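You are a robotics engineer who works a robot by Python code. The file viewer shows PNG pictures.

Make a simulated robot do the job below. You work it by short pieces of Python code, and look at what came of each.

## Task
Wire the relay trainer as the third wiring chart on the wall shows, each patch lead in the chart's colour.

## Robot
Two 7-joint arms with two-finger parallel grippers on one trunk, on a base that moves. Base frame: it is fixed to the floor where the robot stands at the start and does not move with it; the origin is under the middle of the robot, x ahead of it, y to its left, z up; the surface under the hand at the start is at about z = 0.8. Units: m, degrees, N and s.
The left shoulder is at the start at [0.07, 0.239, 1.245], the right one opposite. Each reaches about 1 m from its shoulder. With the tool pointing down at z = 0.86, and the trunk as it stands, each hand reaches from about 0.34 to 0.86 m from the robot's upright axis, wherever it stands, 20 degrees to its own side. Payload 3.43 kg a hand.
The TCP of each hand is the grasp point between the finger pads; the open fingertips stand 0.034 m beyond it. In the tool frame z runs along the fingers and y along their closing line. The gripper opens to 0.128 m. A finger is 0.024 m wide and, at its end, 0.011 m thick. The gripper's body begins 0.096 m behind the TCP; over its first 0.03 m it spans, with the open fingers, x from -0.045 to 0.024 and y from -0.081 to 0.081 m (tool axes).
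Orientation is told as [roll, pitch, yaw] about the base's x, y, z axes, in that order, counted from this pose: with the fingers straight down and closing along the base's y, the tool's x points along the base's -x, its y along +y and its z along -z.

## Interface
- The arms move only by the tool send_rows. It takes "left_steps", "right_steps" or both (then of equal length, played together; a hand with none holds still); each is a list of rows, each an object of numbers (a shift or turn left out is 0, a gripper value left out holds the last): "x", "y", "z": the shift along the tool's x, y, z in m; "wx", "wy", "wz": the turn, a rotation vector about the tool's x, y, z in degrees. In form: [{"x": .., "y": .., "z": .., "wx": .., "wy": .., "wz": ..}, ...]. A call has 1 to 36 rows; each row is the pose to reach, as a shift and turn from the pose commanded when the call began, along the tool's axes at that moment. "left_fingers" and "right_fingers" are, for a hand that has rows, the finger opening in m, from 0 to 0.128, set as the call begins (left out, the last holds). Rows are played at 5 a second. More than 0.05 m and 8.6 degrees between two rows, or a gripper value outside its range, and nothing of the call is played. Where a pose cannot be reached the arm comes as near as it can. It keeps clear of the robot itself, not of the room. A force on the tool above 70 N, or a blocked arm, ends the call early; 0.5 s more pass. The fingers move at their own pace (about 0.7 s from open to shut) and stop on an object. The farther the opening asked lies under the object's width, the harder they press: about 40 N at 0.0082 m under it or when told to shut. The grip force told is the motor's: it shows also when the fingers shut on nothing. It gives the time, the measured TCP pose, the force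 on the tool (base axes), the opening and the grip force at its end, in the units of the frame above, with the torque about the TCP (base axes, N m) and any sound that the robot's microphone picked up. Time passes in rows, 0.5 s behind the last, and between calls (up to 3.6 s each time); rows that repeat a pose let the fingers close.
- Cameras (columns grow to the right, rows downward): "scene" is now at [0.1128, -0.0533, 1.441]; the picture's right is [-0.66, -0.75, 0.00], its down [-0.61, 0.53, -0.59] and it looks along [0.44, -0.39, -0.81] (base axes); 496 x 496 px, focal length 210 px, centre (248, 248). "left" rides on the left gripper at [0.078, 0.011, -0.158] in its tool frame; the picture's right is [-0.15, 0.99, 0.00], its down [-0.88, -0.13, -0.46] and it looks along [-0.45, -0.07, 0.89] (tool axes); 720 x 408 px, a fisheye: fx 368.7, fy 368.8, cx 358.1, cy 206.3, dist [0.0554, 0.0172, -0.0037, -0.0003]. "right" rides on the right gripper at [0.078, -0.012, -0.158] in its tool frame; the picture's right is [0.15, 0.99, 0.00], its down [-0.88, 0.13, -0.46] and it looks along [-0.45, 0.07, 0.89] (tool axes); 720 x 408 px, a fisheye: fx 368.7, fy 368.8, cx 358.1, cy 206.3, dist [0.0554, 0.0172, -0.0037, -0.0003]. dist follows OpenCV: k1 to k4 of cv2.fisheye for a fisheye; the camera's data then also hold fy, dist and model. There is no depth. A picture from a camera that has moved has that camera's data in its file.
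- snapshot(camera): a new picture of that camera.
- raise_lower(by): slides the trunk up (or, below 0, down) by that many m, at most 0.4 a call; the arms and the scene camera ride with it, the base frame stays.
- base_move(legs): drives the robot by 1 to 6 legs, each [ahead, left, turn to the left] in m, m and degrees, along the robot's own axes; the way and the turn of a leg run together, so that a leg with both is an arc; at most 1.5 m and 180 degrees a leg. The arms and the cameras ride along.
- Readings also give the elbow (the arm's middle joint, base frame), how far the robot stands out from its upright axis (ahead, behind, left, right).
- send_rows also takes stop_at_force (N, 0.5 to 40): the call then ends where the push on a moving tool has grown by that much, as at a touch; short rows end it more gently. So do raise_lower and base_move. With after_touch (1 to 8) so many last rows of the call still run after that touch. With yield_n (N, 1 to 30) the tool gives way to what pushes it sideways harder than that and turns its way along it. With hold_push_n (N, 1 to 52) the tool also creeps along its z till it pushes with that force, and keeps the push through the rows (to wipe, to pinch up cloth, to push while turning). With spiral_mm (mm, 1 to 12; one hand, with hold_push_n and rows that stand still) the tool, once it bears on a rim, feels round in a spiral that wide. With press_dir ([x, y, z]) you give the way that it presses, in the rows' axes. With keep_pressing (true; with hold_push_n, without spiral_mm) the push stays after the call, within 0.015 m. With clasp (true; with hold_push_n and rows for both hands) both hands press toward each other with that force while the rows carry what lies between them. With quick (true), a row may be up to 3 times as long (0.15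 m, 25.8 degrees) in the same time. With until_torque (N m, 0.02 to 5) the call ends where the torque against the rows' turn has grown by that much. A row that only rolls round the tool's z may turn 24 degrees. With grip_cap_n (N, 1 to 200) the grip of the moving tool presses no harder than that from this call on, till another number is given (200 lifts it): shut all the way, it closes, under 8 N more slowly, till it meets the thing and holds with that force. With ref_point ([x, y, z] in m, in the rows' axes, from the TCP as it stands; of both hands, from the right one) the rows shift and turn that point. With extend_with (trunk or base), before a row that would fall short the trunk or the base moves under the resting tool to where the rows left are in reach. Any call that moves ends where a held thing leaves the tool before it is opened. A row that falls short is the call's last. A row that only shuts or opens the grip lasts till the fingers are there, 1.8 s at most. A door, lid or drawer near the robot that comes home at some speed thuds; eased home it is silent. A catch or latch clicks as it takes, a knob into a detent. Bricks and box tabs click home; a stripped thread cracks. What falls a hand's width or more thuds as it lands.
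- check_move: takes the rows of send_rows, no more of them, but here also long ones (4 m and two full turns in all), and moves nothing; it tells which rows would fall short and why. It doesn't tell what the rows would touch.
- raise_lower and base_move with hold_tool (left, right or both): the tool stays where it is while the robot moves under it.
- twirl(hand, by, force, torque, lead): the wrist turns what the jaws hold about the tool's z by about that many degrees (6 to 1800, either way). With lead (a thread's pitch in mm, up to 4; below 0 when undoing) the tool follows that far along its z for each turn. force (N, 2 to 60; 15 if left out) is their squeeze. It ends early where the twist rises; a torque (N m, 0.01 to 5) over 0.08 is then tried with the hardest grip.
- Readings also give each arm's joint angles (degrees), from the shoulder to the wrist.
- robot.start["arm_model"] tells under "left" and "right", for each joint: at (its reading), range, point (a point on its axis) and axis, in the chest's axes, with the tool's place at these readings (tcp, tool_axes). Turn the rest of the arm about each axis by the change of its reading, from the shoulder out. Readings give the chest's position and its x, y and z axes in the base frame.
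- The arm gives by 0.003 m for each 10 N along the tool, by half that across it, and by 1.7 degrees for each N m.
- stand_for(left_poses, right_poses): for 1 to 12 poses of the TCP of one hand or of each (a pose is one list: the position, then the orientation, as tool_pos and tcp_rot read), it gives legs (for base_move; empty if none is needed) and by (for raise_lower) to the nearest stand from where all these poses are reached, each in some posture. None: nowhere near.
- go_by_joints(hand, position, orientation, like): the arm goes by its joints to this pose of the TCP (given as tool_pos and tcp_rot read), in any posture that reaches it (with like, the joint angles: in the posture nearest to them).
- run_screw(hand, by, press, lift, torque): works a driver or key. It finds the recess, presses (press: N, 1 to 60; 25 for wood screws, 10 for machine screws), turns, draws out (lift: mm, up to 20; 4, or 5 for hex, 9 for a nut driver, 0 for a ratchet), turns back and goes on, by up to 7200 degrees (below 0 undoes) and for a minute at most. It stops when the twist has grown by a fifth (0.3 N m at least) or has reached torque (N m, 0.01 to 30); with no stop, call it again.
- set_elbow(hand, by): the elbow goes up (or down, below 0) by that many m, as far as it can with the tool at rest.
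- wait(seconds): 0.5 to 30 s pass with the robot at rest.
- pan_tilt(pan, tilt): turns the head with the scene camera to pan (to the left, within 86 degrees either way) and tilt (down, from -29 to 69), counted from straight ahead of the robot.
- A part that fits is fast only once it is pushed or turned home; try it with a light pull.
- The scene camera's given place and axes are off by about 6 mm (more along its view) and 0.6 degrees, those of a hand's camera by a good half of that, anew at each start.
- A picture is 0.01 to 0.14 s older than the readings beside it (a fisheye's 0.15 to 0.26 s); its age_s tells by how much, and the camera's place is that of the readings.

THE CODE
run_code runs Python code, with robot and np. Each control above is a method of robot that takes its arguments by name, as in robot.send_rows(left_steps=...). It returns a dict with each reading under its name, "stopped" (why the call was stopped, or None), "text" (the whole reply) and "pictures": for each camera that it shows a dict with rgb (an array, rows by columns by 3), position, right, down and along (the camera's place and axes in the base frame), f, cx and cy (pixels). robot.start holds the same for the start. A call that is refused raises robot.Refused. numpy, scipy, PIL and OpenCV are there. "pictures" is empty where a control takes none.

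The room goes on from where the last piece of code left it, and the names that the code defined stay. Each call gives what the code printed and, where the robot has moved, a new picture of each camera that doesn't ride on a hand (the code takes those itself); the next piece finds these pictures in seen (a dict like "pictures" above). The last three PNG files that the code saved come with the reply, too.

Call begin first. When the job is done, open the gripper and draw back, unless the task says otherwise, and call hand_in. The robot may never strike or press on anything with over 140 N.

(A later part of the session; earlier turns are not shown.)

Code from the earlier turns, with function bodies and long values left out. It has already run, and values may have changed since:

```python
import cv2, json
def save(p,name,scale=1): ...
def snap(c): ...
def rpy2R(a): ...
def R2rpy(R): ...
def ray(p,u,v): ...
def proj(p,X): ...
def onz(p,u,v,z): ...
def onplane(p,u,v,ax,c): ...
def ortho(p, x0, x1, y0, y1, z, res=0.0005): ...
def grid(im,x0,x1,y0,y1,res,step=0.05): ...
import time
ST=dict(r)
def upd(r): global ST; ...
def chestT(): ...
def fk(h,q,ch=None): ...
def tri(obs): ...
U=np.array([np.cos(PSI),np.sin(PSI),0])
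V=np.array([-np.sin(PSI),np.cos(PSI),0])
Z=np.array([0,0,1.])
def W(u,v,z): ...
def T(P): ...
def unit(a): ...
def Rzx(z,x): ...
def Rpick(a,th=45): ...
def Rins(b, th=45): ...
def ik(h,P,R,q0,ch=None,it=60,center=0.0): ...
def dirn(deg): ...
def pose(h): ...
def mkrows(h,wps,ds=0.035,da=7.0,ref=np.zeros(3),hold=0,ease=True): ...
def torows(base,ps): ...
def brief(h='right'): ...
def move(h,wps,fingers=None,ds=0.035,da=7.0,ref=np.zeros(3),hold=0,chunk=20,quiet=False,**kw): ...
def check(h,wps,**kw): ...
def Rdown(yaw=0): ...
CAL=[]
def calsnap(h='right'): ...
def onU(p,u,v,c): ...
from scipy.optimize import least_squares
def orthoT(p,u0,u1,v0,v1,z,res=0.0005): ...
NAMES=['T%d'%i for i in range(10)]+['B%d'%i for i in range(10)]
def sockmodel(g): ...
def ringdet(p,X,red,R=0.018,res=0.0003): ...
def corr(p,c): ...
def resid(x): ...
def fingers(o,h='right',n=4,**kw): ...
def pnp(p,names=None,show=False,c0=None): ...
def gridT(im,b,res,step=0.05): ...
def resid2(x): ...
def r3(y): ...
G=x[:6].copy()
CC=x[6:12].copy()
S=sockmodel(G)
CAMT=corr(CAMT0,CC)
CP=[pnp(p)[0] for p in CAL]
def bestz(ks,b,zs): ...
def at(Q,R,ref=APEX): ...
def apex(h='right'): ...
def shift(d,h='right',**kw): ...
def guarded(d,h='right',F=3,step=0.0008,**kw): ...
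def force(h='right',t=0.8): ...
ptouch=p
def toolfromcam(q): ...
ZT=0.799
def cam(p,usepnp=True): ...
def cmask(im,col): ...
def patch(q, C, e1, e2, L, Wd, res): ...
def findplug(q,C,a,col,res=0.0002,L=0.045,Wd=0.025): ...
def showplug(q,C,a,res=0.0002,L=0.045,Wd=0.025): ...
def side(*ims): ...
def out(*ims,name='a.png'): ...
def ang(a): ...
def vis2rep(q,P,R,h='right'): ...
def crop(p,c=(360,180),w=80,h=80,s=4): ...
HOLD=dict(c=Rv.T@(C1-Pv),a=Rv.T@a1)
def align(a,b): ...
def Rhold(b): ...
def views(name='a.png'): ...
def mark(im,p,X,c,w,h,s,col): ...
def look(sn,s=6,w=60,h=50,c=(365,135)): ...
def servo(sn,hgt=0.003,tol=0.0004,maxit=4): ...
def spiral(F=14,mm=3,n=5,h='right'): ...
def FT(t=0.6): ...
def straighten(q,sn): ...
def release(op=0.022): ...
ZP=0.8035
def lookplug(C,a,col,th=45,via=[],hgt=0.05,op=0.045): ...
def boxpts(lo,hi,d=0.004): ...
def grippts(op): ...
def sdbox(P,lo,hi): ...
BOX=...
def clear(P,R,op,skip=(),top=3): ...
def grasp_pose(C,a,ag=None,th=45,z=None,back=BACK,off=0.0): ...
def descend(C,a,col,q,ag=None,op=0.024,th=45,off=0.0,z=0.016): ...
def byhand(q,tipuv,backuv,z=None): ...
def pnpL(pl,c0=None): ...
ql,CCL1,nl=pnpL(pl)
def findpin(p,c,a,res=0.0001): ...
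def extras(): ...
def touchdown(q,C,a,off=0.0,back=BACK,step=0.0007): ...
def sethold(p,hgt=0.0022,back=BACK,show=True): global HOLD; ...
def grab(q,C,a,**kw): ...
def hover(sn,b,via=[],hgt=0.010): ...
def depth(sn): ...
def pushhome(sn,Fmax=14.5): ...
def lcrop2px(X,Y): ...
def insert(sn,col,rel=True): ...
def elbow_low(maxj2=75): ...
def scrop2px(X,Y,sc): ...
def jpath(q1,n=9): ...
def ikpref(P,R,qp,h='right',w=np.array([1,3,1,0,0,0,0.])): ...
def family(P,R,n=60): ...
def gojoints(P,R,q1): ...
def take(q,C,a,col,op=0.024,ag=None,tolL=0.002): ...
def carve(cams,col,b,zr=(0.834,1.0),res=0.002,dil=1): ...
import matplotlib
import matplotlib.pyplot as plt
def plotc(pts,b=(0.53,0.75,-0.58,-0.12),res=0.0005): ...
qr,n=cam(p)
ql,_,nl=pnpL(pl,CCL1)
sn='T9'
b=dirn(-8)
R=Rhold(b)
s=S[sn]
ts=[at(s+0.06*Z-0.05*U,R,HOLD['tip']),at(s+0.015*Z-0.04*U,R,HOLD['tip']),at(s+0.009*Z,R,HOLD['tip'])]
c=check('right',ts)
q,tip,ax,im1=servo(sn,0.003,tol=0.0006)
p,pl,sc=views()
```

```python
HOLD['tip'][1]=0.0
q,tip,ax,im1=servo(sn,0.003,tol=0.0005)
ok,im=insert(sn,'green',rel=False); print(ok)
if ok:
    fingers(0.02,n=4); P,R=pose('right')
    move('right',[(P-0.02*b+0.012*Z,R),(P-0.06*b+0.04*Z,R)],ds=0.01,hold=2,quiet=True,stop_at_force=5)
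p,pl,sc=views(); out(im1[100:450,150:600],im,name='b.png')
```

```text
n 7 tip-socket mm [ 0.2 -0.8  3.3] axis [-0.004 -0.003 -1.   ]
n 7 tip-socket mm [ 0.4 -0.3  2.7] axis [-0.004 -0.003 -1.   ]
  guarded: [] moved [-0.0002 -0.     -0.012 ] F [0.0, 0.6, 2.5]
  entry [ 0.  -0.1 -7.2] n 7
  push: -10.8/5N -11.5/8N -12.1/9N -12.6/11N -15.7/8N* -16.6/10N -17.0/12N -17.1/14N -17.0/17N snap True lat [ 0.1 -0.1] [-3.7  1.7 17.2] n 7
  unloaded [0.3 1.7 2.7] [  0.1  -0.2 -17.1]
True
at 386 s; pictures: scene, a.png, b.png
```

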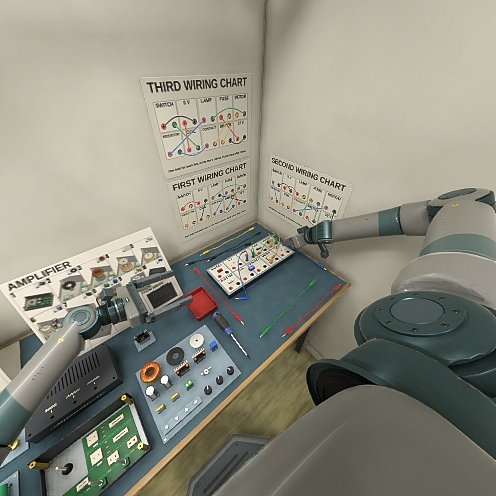

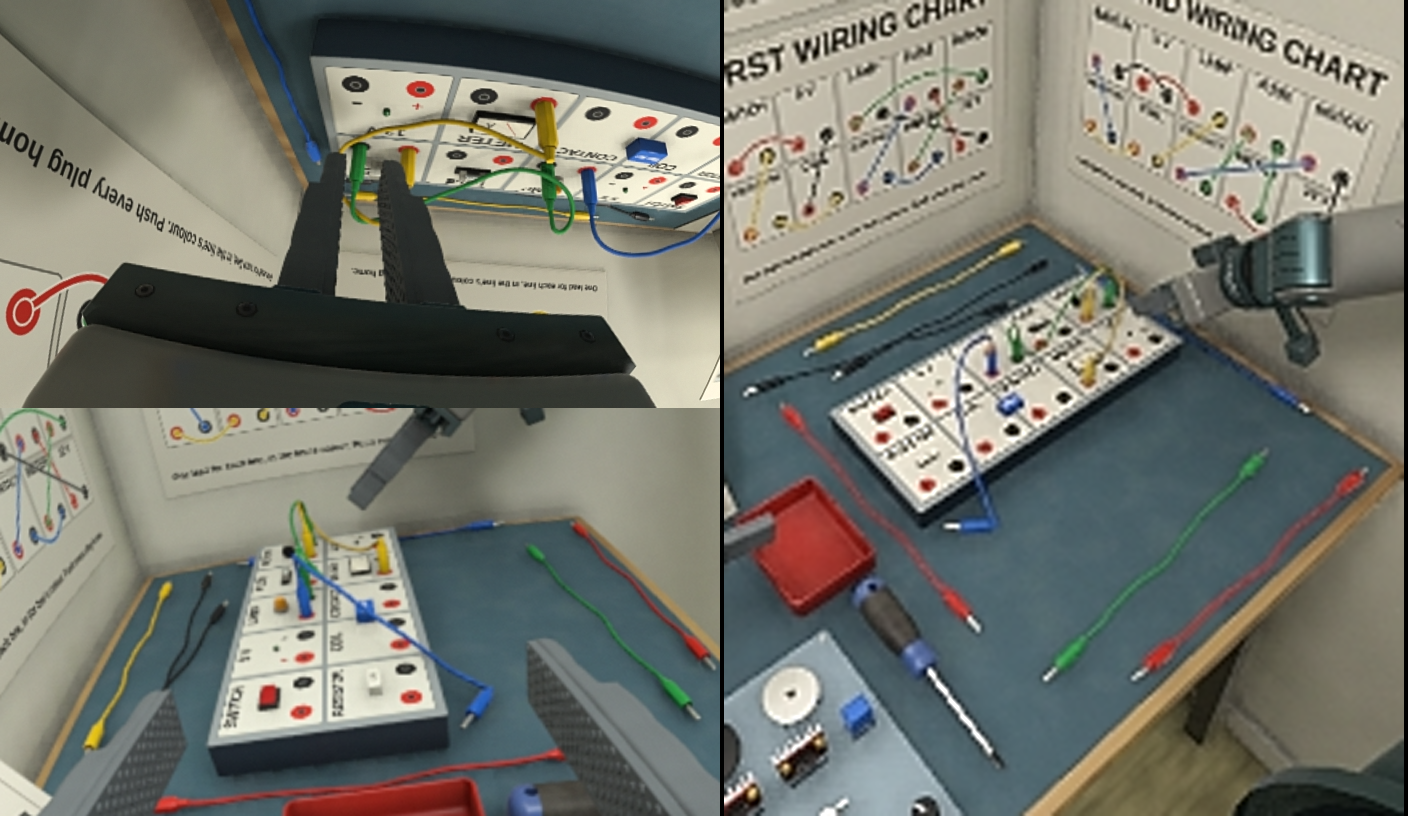

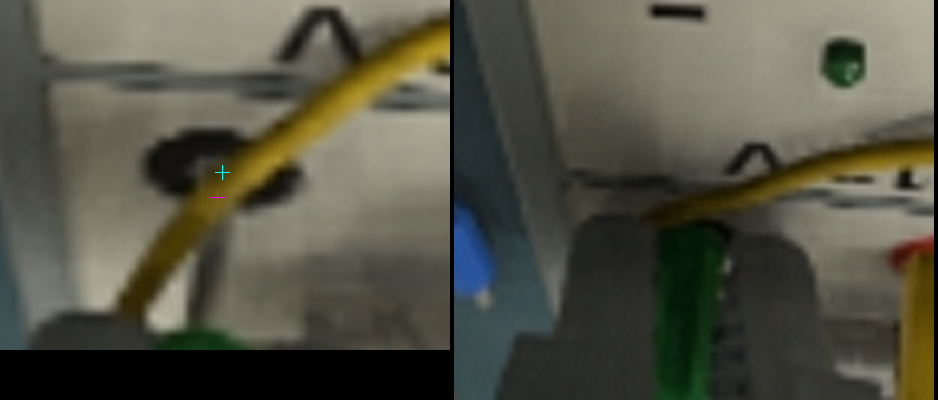

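```python
TIPC=np.array([0,0,0.034])
C=W(0.536,-0.184,ZP); a=dirn(52); ag=dirn(65)
P,R=pose('right')
ts=[(P+0.06*Z-0.03*U+0.03*V,R),at(W(0.52,-0.30,0.97),Rins(dirn(-30),70),TIPC),at(C+0.12*Z,Rpick(ag,0),TIPC),at(C+0.06*Z+0.015*ag,Rpick(ag,0),TIPC)]
c=check('right',ts); print(c)
if c=='every row is in reach':
    move('right',ts,fingers=0.045,hold=3)
    p=calsnap(); q,n=cam(p); C,a,info=findplug(q,C,a,'blue'); print(n,T(C),ang(a),info)
    out(q['rgb'],showplug(q,C,a))
```

```text
every row is in reach
right tcp [ 0.542  -0.1719  0.8987] z [-0.  0. -1.] x [0.42 0.91 0.  ] F [-0.3, 0.2, -0.7] op 0.0448 0.2 q [ 58  59 -77 109  70 -82 165] elb [ 0.3  -0.41  1.2 ] stop None
5 [ 0.5337 -0.1851  0.8035] 53.40891790293061 (np.float64(0.029708775696166895), np.float64(0.01193092856471406))
at 393 s; pictures: scene, a.png
```

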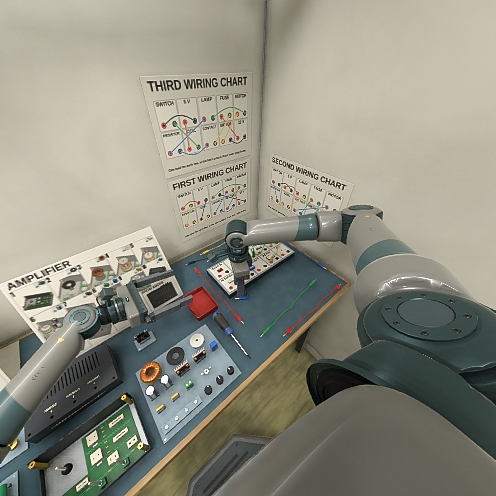

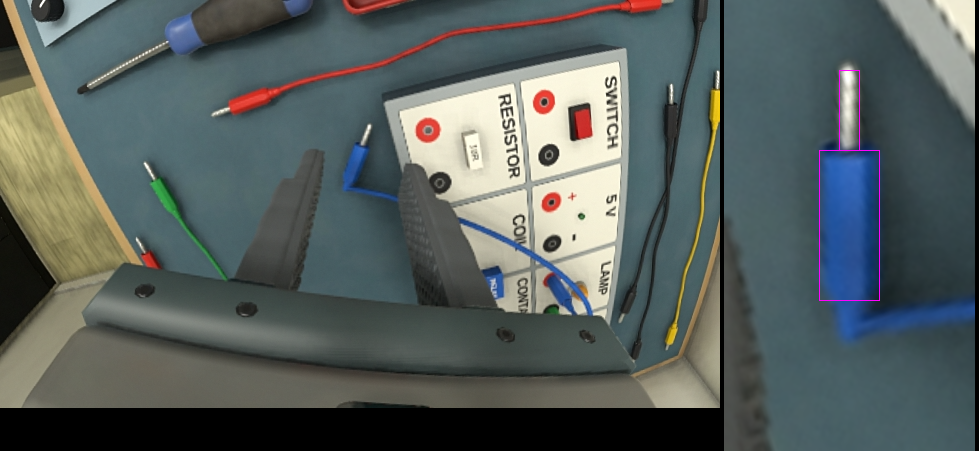

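```python
ag=dirn(64); R=Rpick(ag,0); Q=C+0.001*a
print(clear(*at(np.r_[Q[:2],ZT],R,TIPC),0.022))
t=vis2rep(q,*at(np.r_[Q[:2],ZT+0.016],R,TIPC))
move('right',t,fingers=0.022,ds=0.012,hold=3,quiet=True)
p=calsnap(); q,n=cam(p); Pv,Rv=toolfromcam(q); print(n,'tip-want',T(Pv+Rv@TIPC-Q))
r=guarded(-0.02*Z,F=2.5,step=0.0007); force(t=0.5)
p1=calsnap(); q,n=cam(p1); Pv,Rv=toolfromcam(q); print(n,'tip',T(Pv+Rv@TIPC))
if (Pv+Rv@TIPC)[2]<0.8025:
    shift(0.0007*Z,quiet=True); fingers(0.0,n=6); brief()
p2=calsnap(); out(crop(p,s=3),crop(p1,s=3),crop(p2,s=3))
```

```text
[(5.7, 'finger', 'trainer'), (44.2, 'finger', 'resistor'), (82.3, 'body', 'relay')]
7 tip-want [ 0.0005 -0.0003  0.0116]
  guarded: ["stopped in row 26 (right hand): the force on the tool changed by as much as was asked; the commanded pose now lies on the row's line, as far along as the tool got"] moved [-0.0005 -0.0011 -0.0164] F [-1.2, 1.6, 0.1]
6 tip [ 0.5346 -0.1848  0.7997]
right tcp [ 0.5342 -0.1859  0.8344] z [-0.01 -0.   -1.  ] x [ 0.44  0.9  -0.01] F [0.4, 0.0, 0.7] op 0.0097 40.3 q [ 52  58 -78 104  65 -76 164] elb [ 0.29 -0.4   1.17] stop None
at 403 s; pictures: scene, a.png
```

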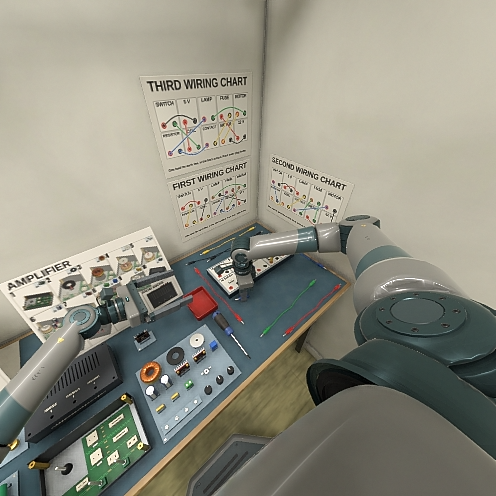

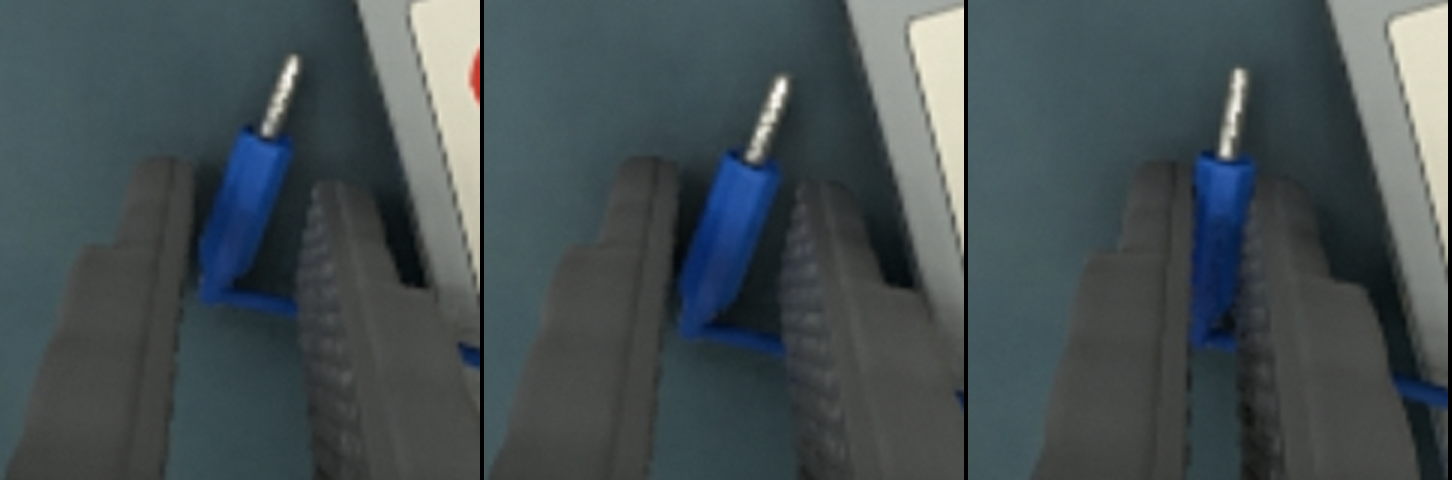

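```python
g=dirn(150); Cn=S['T4']+(0.198+0.023)*g; Cn[2]=0.8004
ts=[at(W(0.533,-0.186,0.808),Rpick(dirn(66),0),TIPC),at(W(0.50,-0.195,0.81),Rpick(dirn(95),0),TIPC),at(Cn+0.005*Z,Rpick(g,0),TIPC)]
print(check('right',ts),T(Cn))
move('right',ts,ds=0.008,da=5,ref=TIPC,hold=2)
guarded(-0.008*Z,F=2.5,step=0.0007)
fingers(0.035,n=5); shift(0.05*Z,ds=0.012,hold=2,quiet=True)
p=calsnap(); q,n=cam(p); C,a,info=findplug(q,np.r_[Cn[:2],ZP],g,'blue'); print(n,T(C),ang(a),info)
print(clear(*grasp_pose(C,a),0.024))
out(q['rgb'],showplug(q,C,a))
```

```text
every row is in reach [ 0.4763 -0.2073  0.8004]
right tcp [ 0.4752 -0.2082  0.8398] z [ 0.  0. -1.] x [-0.87  0.5  -0.  ] F [0.0, -0.7, -0.4] op 0.0097 39.8 q [ 55  66 -86 114  64 -70  82] elb [ 0.26 -0.43  1.21] stop None
  guarded: ["stopped in row 11 (right hand): the force on the tool changed by as much as was asked; the commanded pose now lies on the row's line, as far along as the tool got"] moved [ 0.0007  0.0024 -0.0047] F [-0.4, 0.8, 1.6]
0 [ 0.4778 -0.2081  0.8035] 150.05935242264803 (np.float64(0.029903321988593846), np.float64(0.011716315628339457))
[(25.0, 'body', 'resistor'), (28.4, 'body', 'relay'), (28.8, 'finger', 'trainer')]
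at 414 s; pictures: scene, a.png
```

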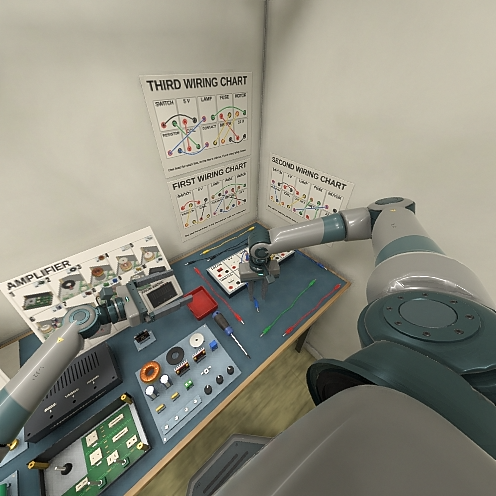

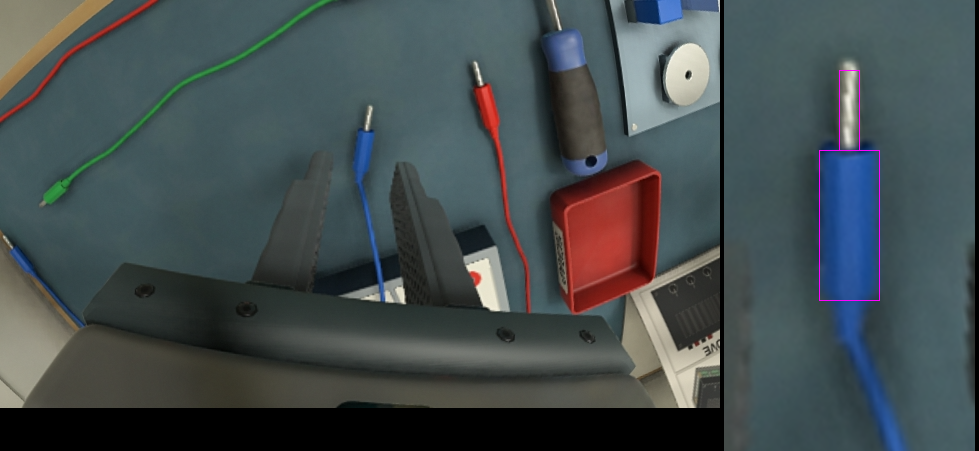

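```python
_sethold=sethold
def sethold(p,**kw):
    im=_sethold(p,**kw); y=HOLD['tip'][1]; HOLD['tip'][1]=0.0001 if abs(y)<0.0015 else y; return im
q,C,a,info=lookplug(C,a,'blue',hgt=0.05)
good,ims,last=take(q,C,a,'blue'); print(good)
if good:
    sn='B0'; b=dirn(-5)
    hover(sn,b,via=[at(W(0.50,-0.2,0.865),Rpick(a),HOLD['c']),at(W(0.535,-0.18,0.87),Rhold(dirn(-15)),HOLD['tip'])])
    q,tip,ax,im1=servo(sn,0.003,tol=0.0006); ims.append(im1[100:450,150:600])
    p,pl,sc=views()
out(*ims,name='b.png')
```

```text
right tcp [ 0.5082 -0.2276  0.8865] z [-0.61  0.35 -0.7 ] x [-0.61  0.35  0.71] F [0.3, 0.4, 0.2] op 0.0445 0.0 q [  62   52  -84   68  111 -101   44] elb [ 0.34 -0.37  1.18] stop None
look 0 [ 0.4752 -0.2052  0.8035] 150.0 [0.031  0.0118] out 0.631
relook 0 [ 0.4762 -0.205   0.8035] 149.3 [0.0304 0.0114] apex-want mm [ 1.  -0.9  7.1]
  guarded: ["stopped in row 18 (right hand): the force on the tool changed by as much as was asked; the commanded pose now lies on the row's line, as far along as the tool got"] moved [ 0.0004 -0.001  -0.0095] F [-0.8, 0.4, 0.8]
  touch: n 0 apex vis [ 0.4785 -0.2089  0.7997] rep [ 0.4795 -0.2094  0.801 ]
  hold: pin 15.8..30.9 y 0.5 c [-0.0053  0.      0.0365] a [ 0.7096 -0.      0.7046] op 0.0097
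True
clear [(21.4, 'finger', 'resistor'), (61.2, 'finger', 'tray'), (77.2, 'finger', 'driver')]
right tcp [ 0.5586 -0.1635  0.8931] z [ 0.71 -0.07 -0.71] x [-0.7   0.06 -0.71] F [0.1, -0.2, 0.1] op 0.0097 40.2 q [ 51  65 -91 127   5 -66  92] elb [ 0.25 -0.43  1.18] stop None
n 11 tip-socket mm [-3.2 -0.8  7.4] axis [-0.006 -0.004 -1.   ]
n 8 tip-socket mm [ 0.5 -0.6  3.1] axis [-0.006 -0.004 -1.   ]
n 11 tip-socket mm [0.1 0.  2.6] axis [-0.006 -0.004 -1.   ]
at 433 s; pictures: scene, a.png, b.png
```

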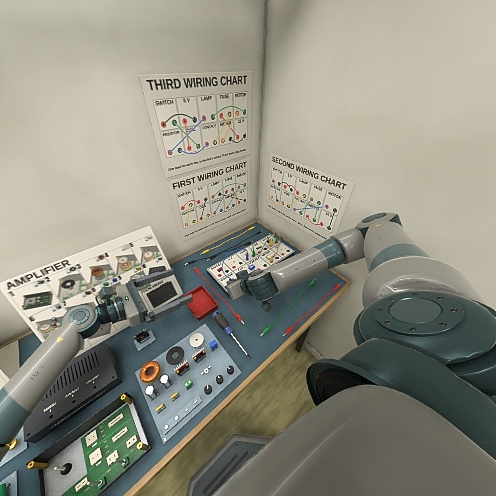

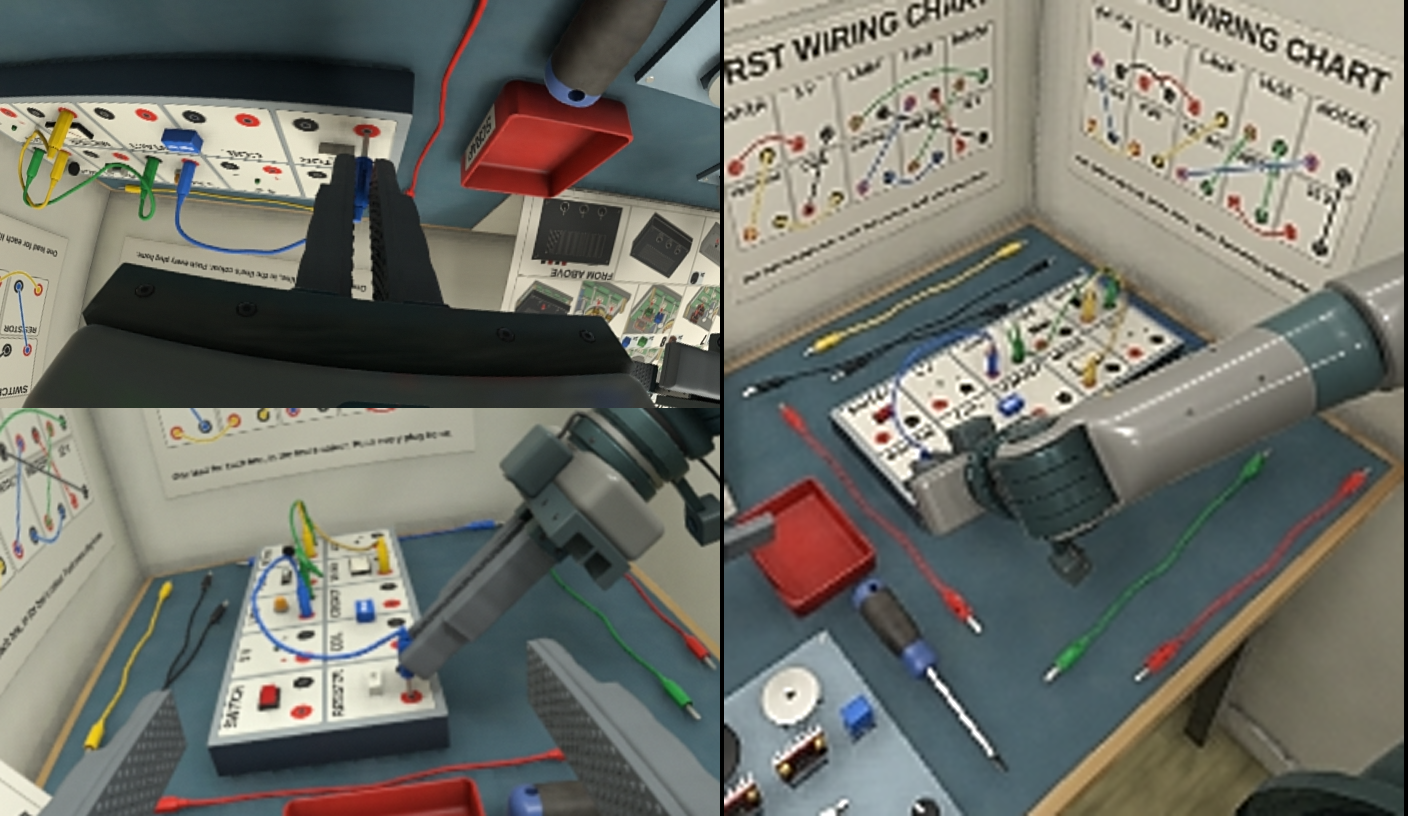

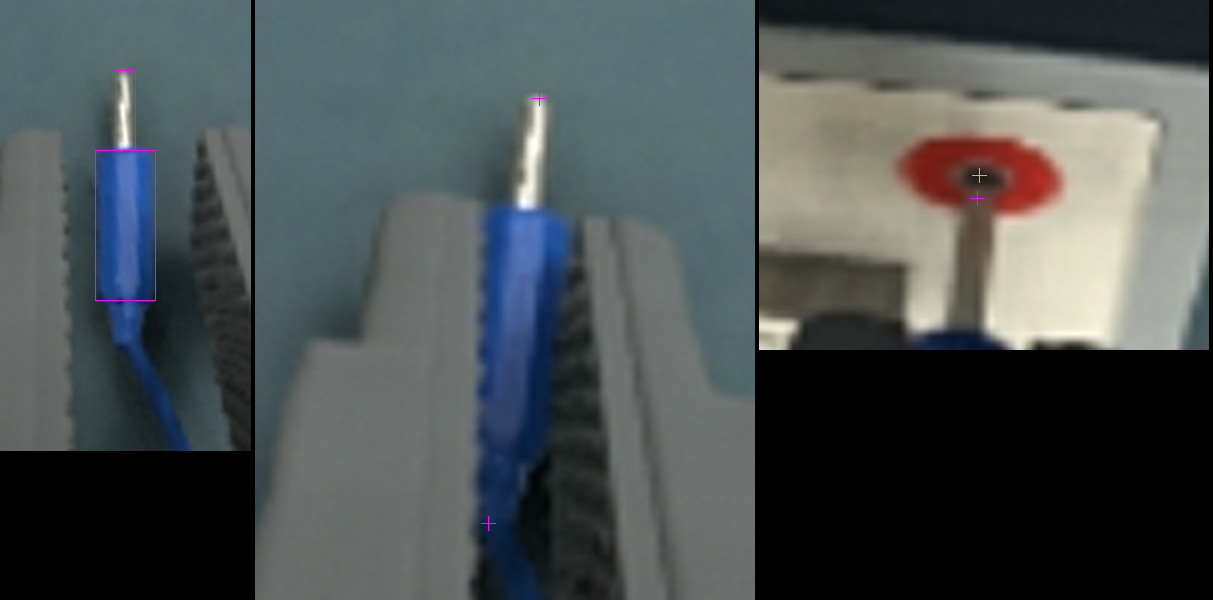

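```python
ok,im=insert(sn,'blue'); print(ok)
if ok:
    ts=[at(W(0.53,-0.22,0.98),Rins(U,55)),(W(0.60,-0.33,1.04),Rins(U,70))]
    move('right',ts,fingers=0.128,hold=3)
    p=calsnap(); save(p,'a.png',2)
else: out(im)
```

```text
guarded: [] moved [ 0.0009 -0.0003 -0.0123] F [-1.8, -1.9, 3.7]
  entry [ 0.7 -0.4 -8.4] n 6
  push: -10.9/5N -12.5/9N -12.3/11N -15.8/8N* -16.8/9N -17.1/11N -17.1/16N snap True lat [ 0.5 -0.4] [-3.1 -1.7 15.9] n 6
  unloaded [ 1.2 -0.4  0.5] [ -0.7   0.  -16.6]
True
right tcp [ 0.6001 -0.329   1.0387] z [ 0.34  0.   -0.94] x [-0.94  0.   -0.34] F [-0.3, -0.2, 0.1] op 0.1281 0.1 q [ 75  77 -81 107  75 -68  32] elb [ 0.21 -0.46  1.29] stop None
at 453 s; pictures: scene, a.png
```

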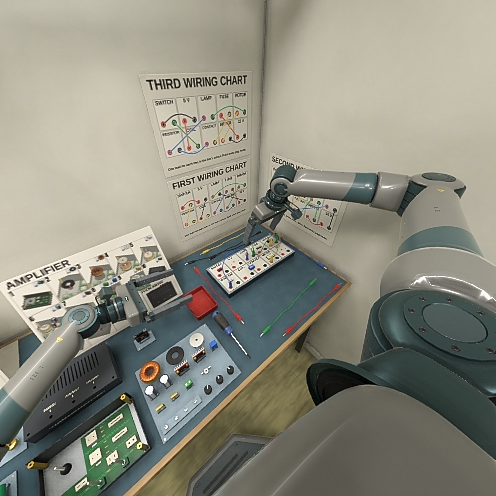

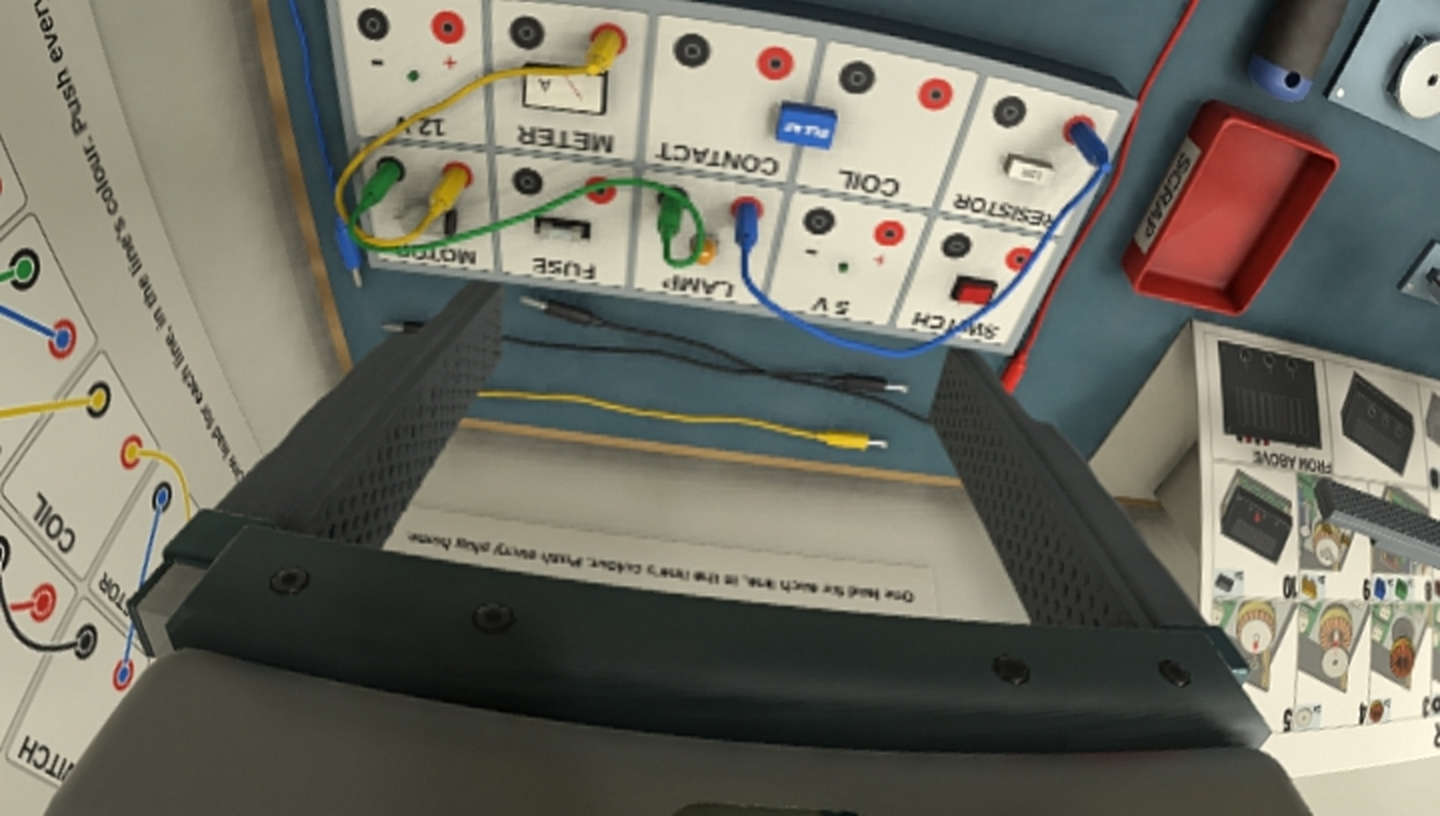

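```python
def gripmask(op):
    m=np.ones((408,720),np.uint8)
    cv2.fillPoly(m,[np.array([(55,295),(120,255),(350,290),(615,305),(645,370),(670,408),(20,408)])],0)
    for s in (1,-1):
        pts=np.array([[x,s*(op/2+y),z] for x in (-.013,.013) for y in (-.001,.017) for z in np.linspace(-.1,.036,8)])
        cv2.fillConvexPoly(m,cv2.convexHull(proj(CAMT,pts).astype(np.int32)),0)
    return cv2.erode(m,np.ones((5,5),np.uint8))
RB=(0.555,0.745,-0.541,-0.132); RR=0.0004
def orthoG(q,z,mask):
    us=RB[1]-RR*np.arange(int(round((RB[1]-RB[0])/RR))); vs=RB[3]-RR*np.arange(int(round((RB[3]-RB[2])/RR)))
    Vv,Uu=np.meshgrid(vs,us); uv=proj(q,Uu[...,None]*U+Vv[...,None]*V+z*Z).astype(np.float32)
    g=cv2.remap(q['rgb'][...,1].astype(np.float32),uv[...,0],uv[...,1],cv2.INTER_CUBIC)
    m=cv2.remap(mask,uv[...,0],uv[...,1],cv2.INTER_NEAREST)
    return g,m>0
gm=gripmask(0.128)
def stack(z,ks):
    st=[]
    for k in ks:
        g,m=orthoG(CP[k],z,gm); bg=cv2.GaussianBlur(cv2.dilate(cv2.GaussianBlur(g,(0,0),2)*m,np.ones((61,61))),(0,0),15); g=g/np.maximum(bg,1); g[~m]=np.nan; st.append(g)
    return np.array(st)
import warnings; warnings.filterwarnings('ignore')
for dz in (-0.0012,-0.0008,-0.0004,0,0.0004):
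    st=stack(G[2]+dz,[0,2,3,4,5,6]); sd=np.nanstd(st,0)[170:290,60:960]; print(dz,np.nanmean(np.minimum(sd,0.15)))
```

```text
-0.0012 0.053100016
-0.0008 0.045946505
-0.0004 0.03975987
0 0.03705604
0.0004 0.039075255
at 453 s; pictures: none, as the robot has not moved
```

```python
st=stack(G[2],[0,1,3,4,5,6]); REF=np.nan_to_num(np.nanmedian(st,0),nan=0.3).astype(np.float32)
def rpx(u,v): return int(round((RB[3]-v)/RR)),int(round((RB[1]-u)/RR))
bad=np.zeros(REF.shape,np.uint8)
for k in ['resistor','relay','meter','switch','lamp','fuse','motor']:
    lo,hi=BOX[k]; cv2.rectangle(bad,rpx(hi[0]+0.004,hi[1]+0.005),rpx(lo[0]-0.003,lo[1]-0.005),1,-1)
ins=np.zeros(REF.shape,np.uint8); cv2.rectangle(ins,rpx(0.733,-0.144),rpx(0.567,-0.529),1,-1); bad|=1-ins
HP=17
Rb=cv2.GaussianBlur(REF,(0,0),2.0); gx=cv2.Sobel(Rb,cv2.CV_32F,1,0); gy=cv2.Sobel(Rb,cv2.CV_32F,0,1)
bl=lambda a:cv2.blur(a,(2*HP-9,2*HP-9)); A_,B_,C_=bl(gx*gx),bl(gx*gy),bl(gy*gy); me=(A_+C_)/2-np.sqrt(((A_-C_)/2)**2+B_**2)
me[cv2.dilate(bad,np.ones((2*HP+1,2*HP+1),np.uint8))>0]=0
FEAT=[]; mm=me.copy()
while mm.max()>0.0012 and len(FEAT)<110:
    y,x=np.unravel_index(mm.argmax(),mm.shape); FEAT.append((x,y)); cv2.circle(mm,(int(x),int(y)),30,0,-1)
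vis=np.repeat((np.clip(REF,0,1)*255).astype(np.uint8)[...,None],3,2).copy()
for x,y in FEAT: cv2.rectangle(vis,(int(x-HP),int(y-HP)),(int(x+HP),int(y+HP)),(255,0,255),1)
out(vis); print(len(FEAT))
def texpose(p,c0=None,op=None,prior=None,mask=None):
    c=(CC if c0 is None else c0).copy(); pr=CC if prior is None else prior
    gm=gripmask(p.get('op',ST['right_opening']) if op is None else op) if mask is None else mask
    for it,SR in enumerate((18,6)):
        q=corr(p,c); g,m=orthoG(q,G[2],gm); g=cv2.GaussianBlur(g,(0,0),1.2); oo=[]
        for x,y in FEAT:
            if not m[y-HP:y+HP+1,x-HP:x+HP+1].all(): continue
            X=W(RB[1]-y*RR,RB[3]-x*RR,G[2]); d=X-q['position']; dist=np.linalg.norm(d); gz=-d[2]/dist
            if gz<0.2 or dist>0.55: continue
            y0,x0=max(y-HP-SR,0),max(x-HP-SR,0)
            r=cv2.matchTemplate(g[y0:y+HP+SR+1,x0:x+HP+SR+1],Rb[y-HP:y+HP+1,x-HP:x+HP+1],cv2.TM_CCOEFF_NORMED)
            j,i=np.unravel_index(r.argmax(),r.shape)
            if r[j,i]<0.86 or not(0<j<r.shape[0]-1 and 0<i<r.shape[1]-1): continue
            dx=0.5*(r[j,i-1]-r[j,i+1])/(r[j,i-1]-2*r[j,i]+r[j,i+1]); dy=0.5*(r[j-1,i]-r[j+1,i])/(r[j-1,i]-2*r[j,i]+r[j+1,i])
            Y=W(RB[1]-(y0+j+dy+HP)*RR,RB[3]-(x0+i+dx+HP)*RR,G[2]); oo.append((X,proj(q,Y)))
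        if len(oo)<3: return corr(p,pr),0,9
        Xs=np.array([o[0] for o in oo]); uv=np.array([o[1] for o in oo])
        f=lambda c: np.r_[(proj(corr(p,c),Xs)-uv).ravel()/0.2,(c-pr)/np.r_[[0.002]*3,[0.006]*3]]
        if it==0: c=least_squares(f,c,x_scale=0.001,loss='soft_l1',f_scale=2).x
        s=least_squares(f,c,x_scale=0.001,loss='cauchy',f_scale=2); c=s.x
    e=np.linalg.norm(s.fun[:-6].reshape(-1,2),axis=1)*0.2
    return corr(p,c),int((e<0.6).sum()),float(np.median(e))
for nm,pp,op in [('cal2',CAL[2],0.128),('cal6',CAL[6],0.128),('now',p,0.128),('p1',p1,0.022)]:
    t0=time.time(); qa,na,ea=texpose(pp,op=op); qb,nb,eb=pnp(pp)
    Pa,Ra=toolfromcam(qa); Pb,Rb_=toolfromcam(qb)
    print(nm,na,round(ea,2),len(nb),round(eb,2),'tip diff mm',(T(Pa+Ra@HOLD['tip']-Pb-Rb_@HOLD['tip'])*1e3).round(2),round(time.time()-t0,2))
```

```text
110
cal2 65 0.17 14 0.12 tip diff mm [-0.04 -0.06  0.  ] 0.82
cal6 46 0.1 10 0.05 tip diff mm [-0.07 -0.02  0.05] 0.4
now 77 0.11 12 0.06 tip diff mm [ 0.09 -0.14 -0.04] 0.57
p1 35 0.15 6 0.05 tip diff mm [-0.04  0.13  0.1 ] 0.36
at 453 s; pictures: a.png
```

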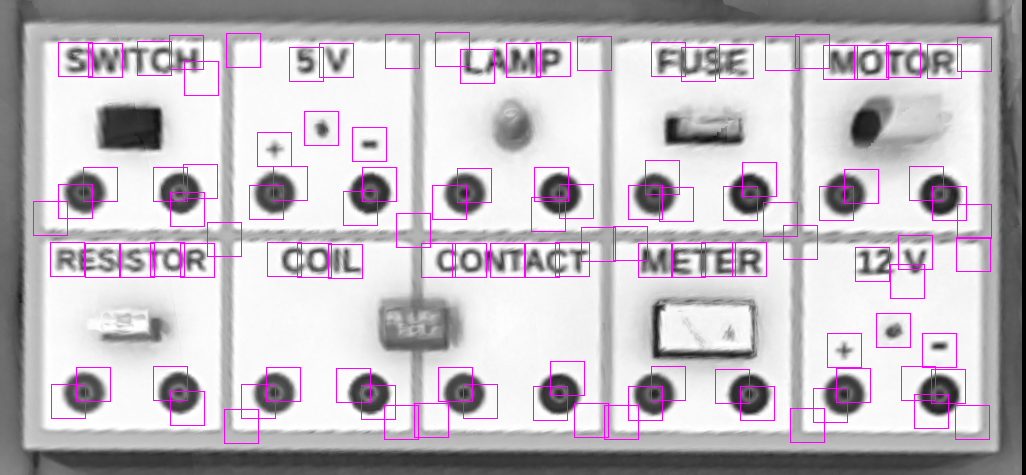

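```python
def cam(p,usepnp=True):
    q,n,e=texpose(p)
    if n>=8 and e<0.35: return q,n
    return corr(p,CC),0
_calsnap=calsnap
def calsnap(h='right'):
    p=_calsnap(h); p['op']=ST[h+'_opening']; return p
move('right',(W(0.68,-0.32,1.04),Rins(U,70)),hold=3)
p=calsnap(); q,n=cam(p); print(n)
b=(0.72,0.94,-0.62,-0.04); res=0.0004
im=gridT(orthoT(q,*b,ZP,res),b,res,0.02)
out(np.clip(im.astype(float)*1.5,0,255).astype(np.uint8))
```

```text
right tcp [ 0.6814 -0.3202  1.0391] z [ 0.34 -0.   -0.94] x [-0.94 -0.   -0.34] F [0.0, -0.8, 0.6] op 0.1281 0.1 q [ 76  67 -79  94  75 -70  28] elb [ 0.28 -0.44  1.28] stop None
42
at 455 s; pictures: scene, a.png
```

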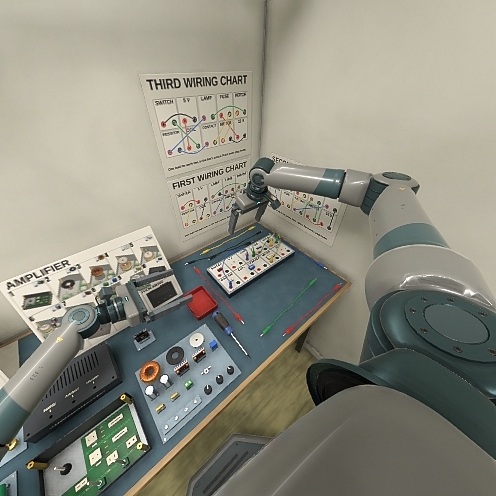

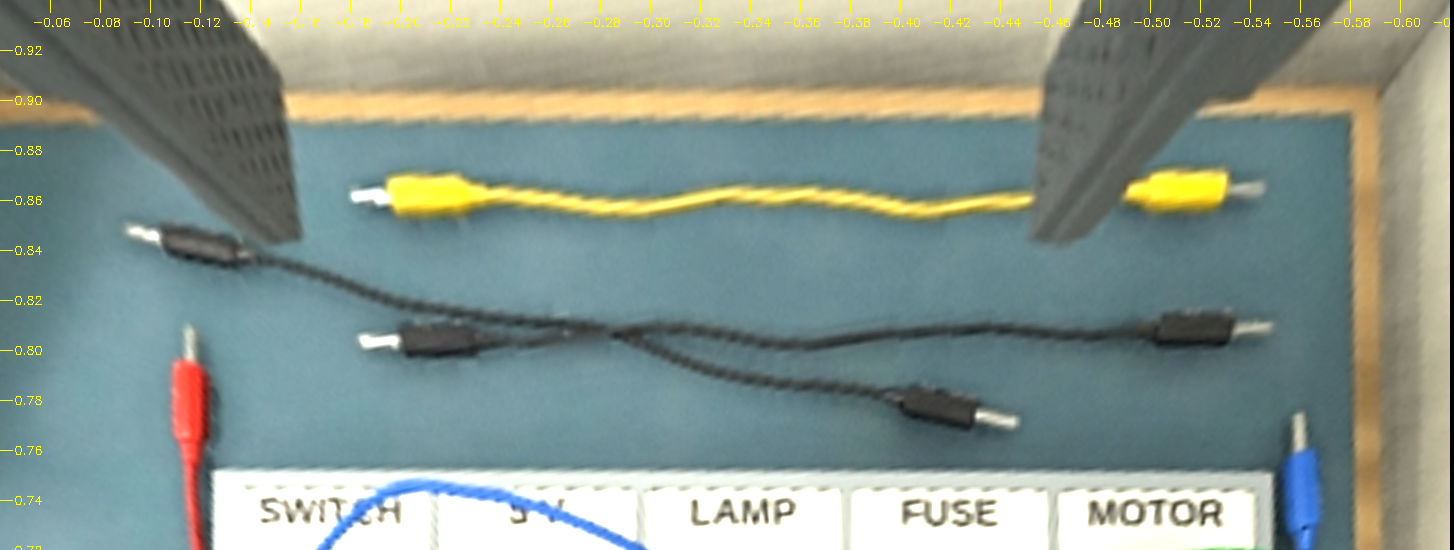

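```python
move('right',(W(0.64,-0.32,1.04),Rins(U,70)),quiet=True)
r=upd(robot.raise_lower(by=-0.11,hold_tool='both')); print(extras(),T(ST['chest position'])); brief(); brief('left')
C=W(0.7765,-0.416,ZP); a=dirn(-100)
for g in (-100,-90): print(g,clear(*grasp_pose(C,a,dirn(g)),0.024), check('right',grasp_pose(C,a,dirn(g))))
```

```text
[] [0.0213 0.1815 1.2084]
right tcp [ 0.6392 -0.3215  1.0432] z [ 0.34 -0.   -0.94] x [-0.94 -0.   -0.34] F [0.8, -0.1, 0.0] op 0.1281 0.1 q [ 86  72 -76 102  81 -83  29] elb [ 0.25 -0.45  1.21] stop None
left tcp [0.6204 0.0377 0.9693] z [-0.   -0.98 -0.21] x [ 0.   -0.21  0.98] F [0.1, 0.3, 0.1] op 0.1279 0.1 q [ 55  21 -65  92 -69  36 -55] elb [0.43 0.55 0.98] stop None
-100 [(17.1, 'finger', 'trainer'), (34.8, 'body', 'trainer'), (36.9, 'body', 'backwall')] right hand would fall short: row 15 (row 15: the arm is stretched; short by 0.005 m and 2.0 degrees; the last pose is in reach with the trunk moved by -0.05 m; with extend_with the robot looks for a place from which the rows are in reach)
-90 [(14.5, 'finger', 'trainer'), (26.6, 'body', 'T4'), (34.5, 'body', 'lamp')] every row is in reach
at 458 s; pictures: scene
```

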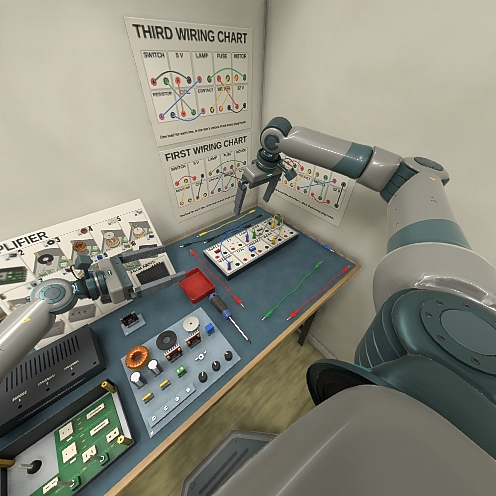

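```python
qq=corr(ptouch,CC)
for uv in [(197,75),(163,0),(165,170),(120,178)]:
    d=T(ray(qq,*uv)); o=T(qq['position']); print(uv,[ (o+d*(vv-o[1])/d[1]).round(2) for vv in (0.1,0.18,0.26)])
```

```text
(197, 75) [array([0.17, 0.1 , 0.58]), array([0.11, 0.18, 0.46]), array([0.05, 0.26, 0.35])]
(163, 0) [array([0.17, 0.1 , 0.72]), array([0.11, 0.18, 0.64]), array([0.05, 0.26, 0.57])]
(165, 170) [array([-0.05,  0.1 ,  0.15]), array([-0.17,  0.18, -0.07]), array([-0.29,  0.26, -0.3 ])]
(120, 178) [array([-0.26,  0.1 ,  0.03]), array([-0.43,  0.18, -0.23]), array([-0.61,  0.26, -0.49])]
at 458 s; pictures: none, as the robot has not moved
```

```python
r=upd(robot.base_move(legs=[[0.06,0,0]],hold_tool='both')); print(extras(),T(ST['chest position'])); brief(); brief('left')
res=lookplug(C,a,'black',via=[at(W(0.70,-0.38,0.98),Rpick(dirn(-130),10))],hgt=0.05)
if res:
    q,C,a,info=res; print(clear(*grasp_pose(C,a),0.024)); out(q['rgb'],showplug(q,C,a))
```

```text
[] [0.08   0.1831 1.2093]
right tcp [ 0.6367 -0.3191  1.0417] z [ 0.34 -0.   -0.94] x [-0.94 -0.   -0.34] F [-0.2, -0.4, -0.6] op 0.1281 0.0 q [ 85  79 -75 112  82 -83  33] elb [ 0.26 -0.47  1.21] stop None
left tcp [0.6187 0.039  0.9687] z [-0.   -0.98 -0.21] x [ 0.   -0.21  0.98] F [-0.5, -0.4, 0.3] op 0.1279 0.1 q [ 54  25 -71 104 -78  29 -44] elb [0.48 0.58 0.98] stop None
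right tcp [ 0.782  -0.3816  0.8852] z [-0.12 -0.7  -0.7 ] x [-0.13 -0.69  0.71] F [0.6, -0.2, -0.1] op 0.0448 0.0 q [  82   39 -101   60   55  -98  -56] elb [ 0.49 -0.3   1.15] stop None
look 33 [ 0.7769 -0.4217  0.8035] -102.1 [0.0195 0.013 ] out 0.602
[(17.3, 'finger', 'trainer'), (31.8, 'body', 'backwall'), (34.8, 'body', 'trainer')]
at 465 s; pictures: scene, a.png
```

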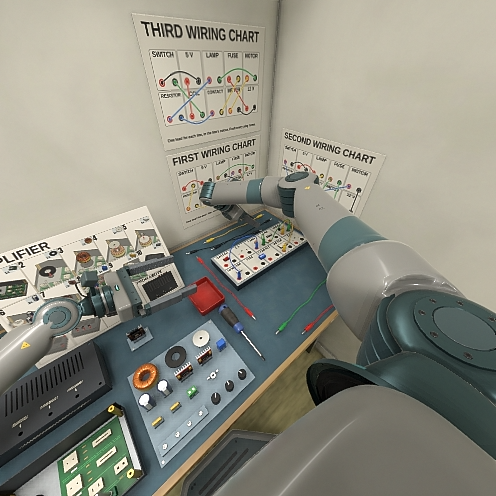

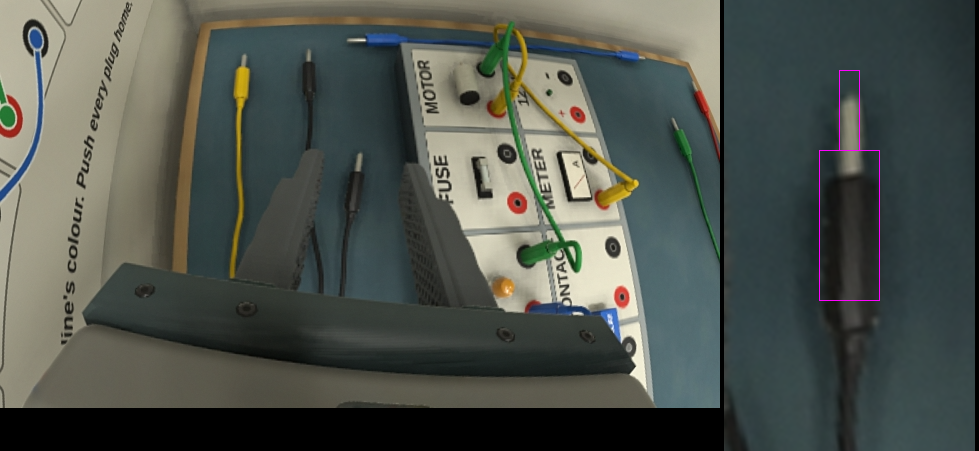

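```python
im,_,_=patch(q,C,a,np.cross(Z,a),0.045,0.025,0.0002)
for rc in [(220,125),(290,125),(220,90),(220,60),(130,125),(300,140)]: print(rc,im[rc[0]-3:rc[0]+3,rc[1]-3:rc[1]+3].mean((0,1)))
_cmask=cmask
def cmask(im,col):
    if col!='black': return _cmask(im,col)
    f=cv2.GaussianBlur(im.astype(np.float32),(0,0),1.0); r,g,b=f[...,0],f[...,1],f[...,2]
    return ((g-r)/(g+r+1)<0.09)&(g<100)
C,a,info=findplug(q,C,a,'black'); print(T(C),ang(a),info)
im,_,_=patch(q,C,a,np.cross(Z,a),0.045,0.025,0.0002)
out(showplug(q,C,a),np.repeat(cmask(im,'black')[...,None]*np.uint8(255),3,2))
```

```text
(220, 125) [48.0833 46.9444 44.0278]
(290, 125) [64.8611 64.5278 60.8889]
(220, 90) [29.3056 40.4722 42.0833]
(220, 60) [45.1944 59.5833 61.1389]
(130, 125) [138.0556 135.6667 116.3889]
(300, 140) [44.0278 44.8056 42.75  ]
[ 0.7781 -0.4147  0.8035] -103.35225649537516 (np.float64(0.03131983705449373), np.float64(0.011266564597027361))
at 465 s; pictures: a.png
```

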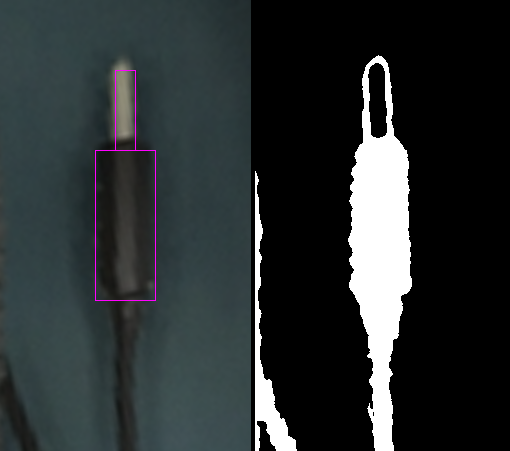

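```python
_findplug=findplug
def findplug(q,C,a,col,**kw):
    C,a,info=_findplug(q,C,a,col,**kw)
    if info is None: return C,a,info
    n=np.cross(Z,a); im,A,B=patch(q,C+0.024*a,a,n,0.016,0.005,0.0001); g=cv2.blur(im.astype(np.float32).min(-1),(9,3))
    hi=np.percentile(g.max(1),75); lo=np.median(g[:25]); m=(g>(hi+lo)/2).astype(np.uint8)
    nl,lab,st,cen=cv2.connectedComponentsWithStats(m)
    if nl>1:
        mm=lab==1+st[1:,4].argmax(); s=A[mm]+0.024; L=s.max()-s.min()
        if 0.012<L<0.019:
            a2=unit(s.mean()*a+B[mm].mean()*n) if col=='black' else a
            return C+(s.max()-0.0313)*a,a2,info
    print('  pin not found'); return C,a,info
C,a,info=findplug(q,C,a,'black'); print(T(C),ang(a),info)
good,ims,last=take(q,C,a,'black',op=0.023,tolL=0.003); print(good)
if good:
    shift(0.07*Z+0.02*V,ds=0.015,hold=2); p=calsnap(); print(findpin(p,HOLD['c'],HOLD['a'])); ims.append(p['rgb'])
out(*ims)
```

```text
[ 0.7777 -0.4161  0.8035] -102.06515895134079 (np.float64(0.031148517311073758), np.float64(0.011269889063309543))
relook 39 [ 0.7778 -0.4165  0.8035] -102.2 [0.0298 0.011 ] apex-want mm [0.5 0.2 7.7]
  guarded: ["stopped in row 20 (right hand): the force on the tool changed by as much as was asked; the commanded pose now lies on the row's line, as far along as the tool got"] moved [-0.0002  0.0008 -0.0107] F [-0.2, -0.2, -0.1]
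  touch: n 39 apex vis [ 0.7786 -0.4102  0.8007] rep [ 0.7782 -0.4095  0.8   ]
  hold: pin 16.0..31.2 y -0.0 c [-0.0051  0.      0.0367] a [ 0.7145 -0.      0.6997] op 0.0095
True
right tcp [ 0.7813 -0.3736  0.9228] z [-0.15 -0.68 -0.71] x [-0.15 -0.7   0.7 ] F [0.2, -0.4, -0.4] op 0.0095 39.9 q [  84   39  -98   61   55 -103  -57] elb [ 0.49 -0.3   1.17] stop None
(np.float64(0.015899999999999997), np.float64(0.0312), 2.426978682474542e-05)
at 476 s; pictures: scene, a.png
```

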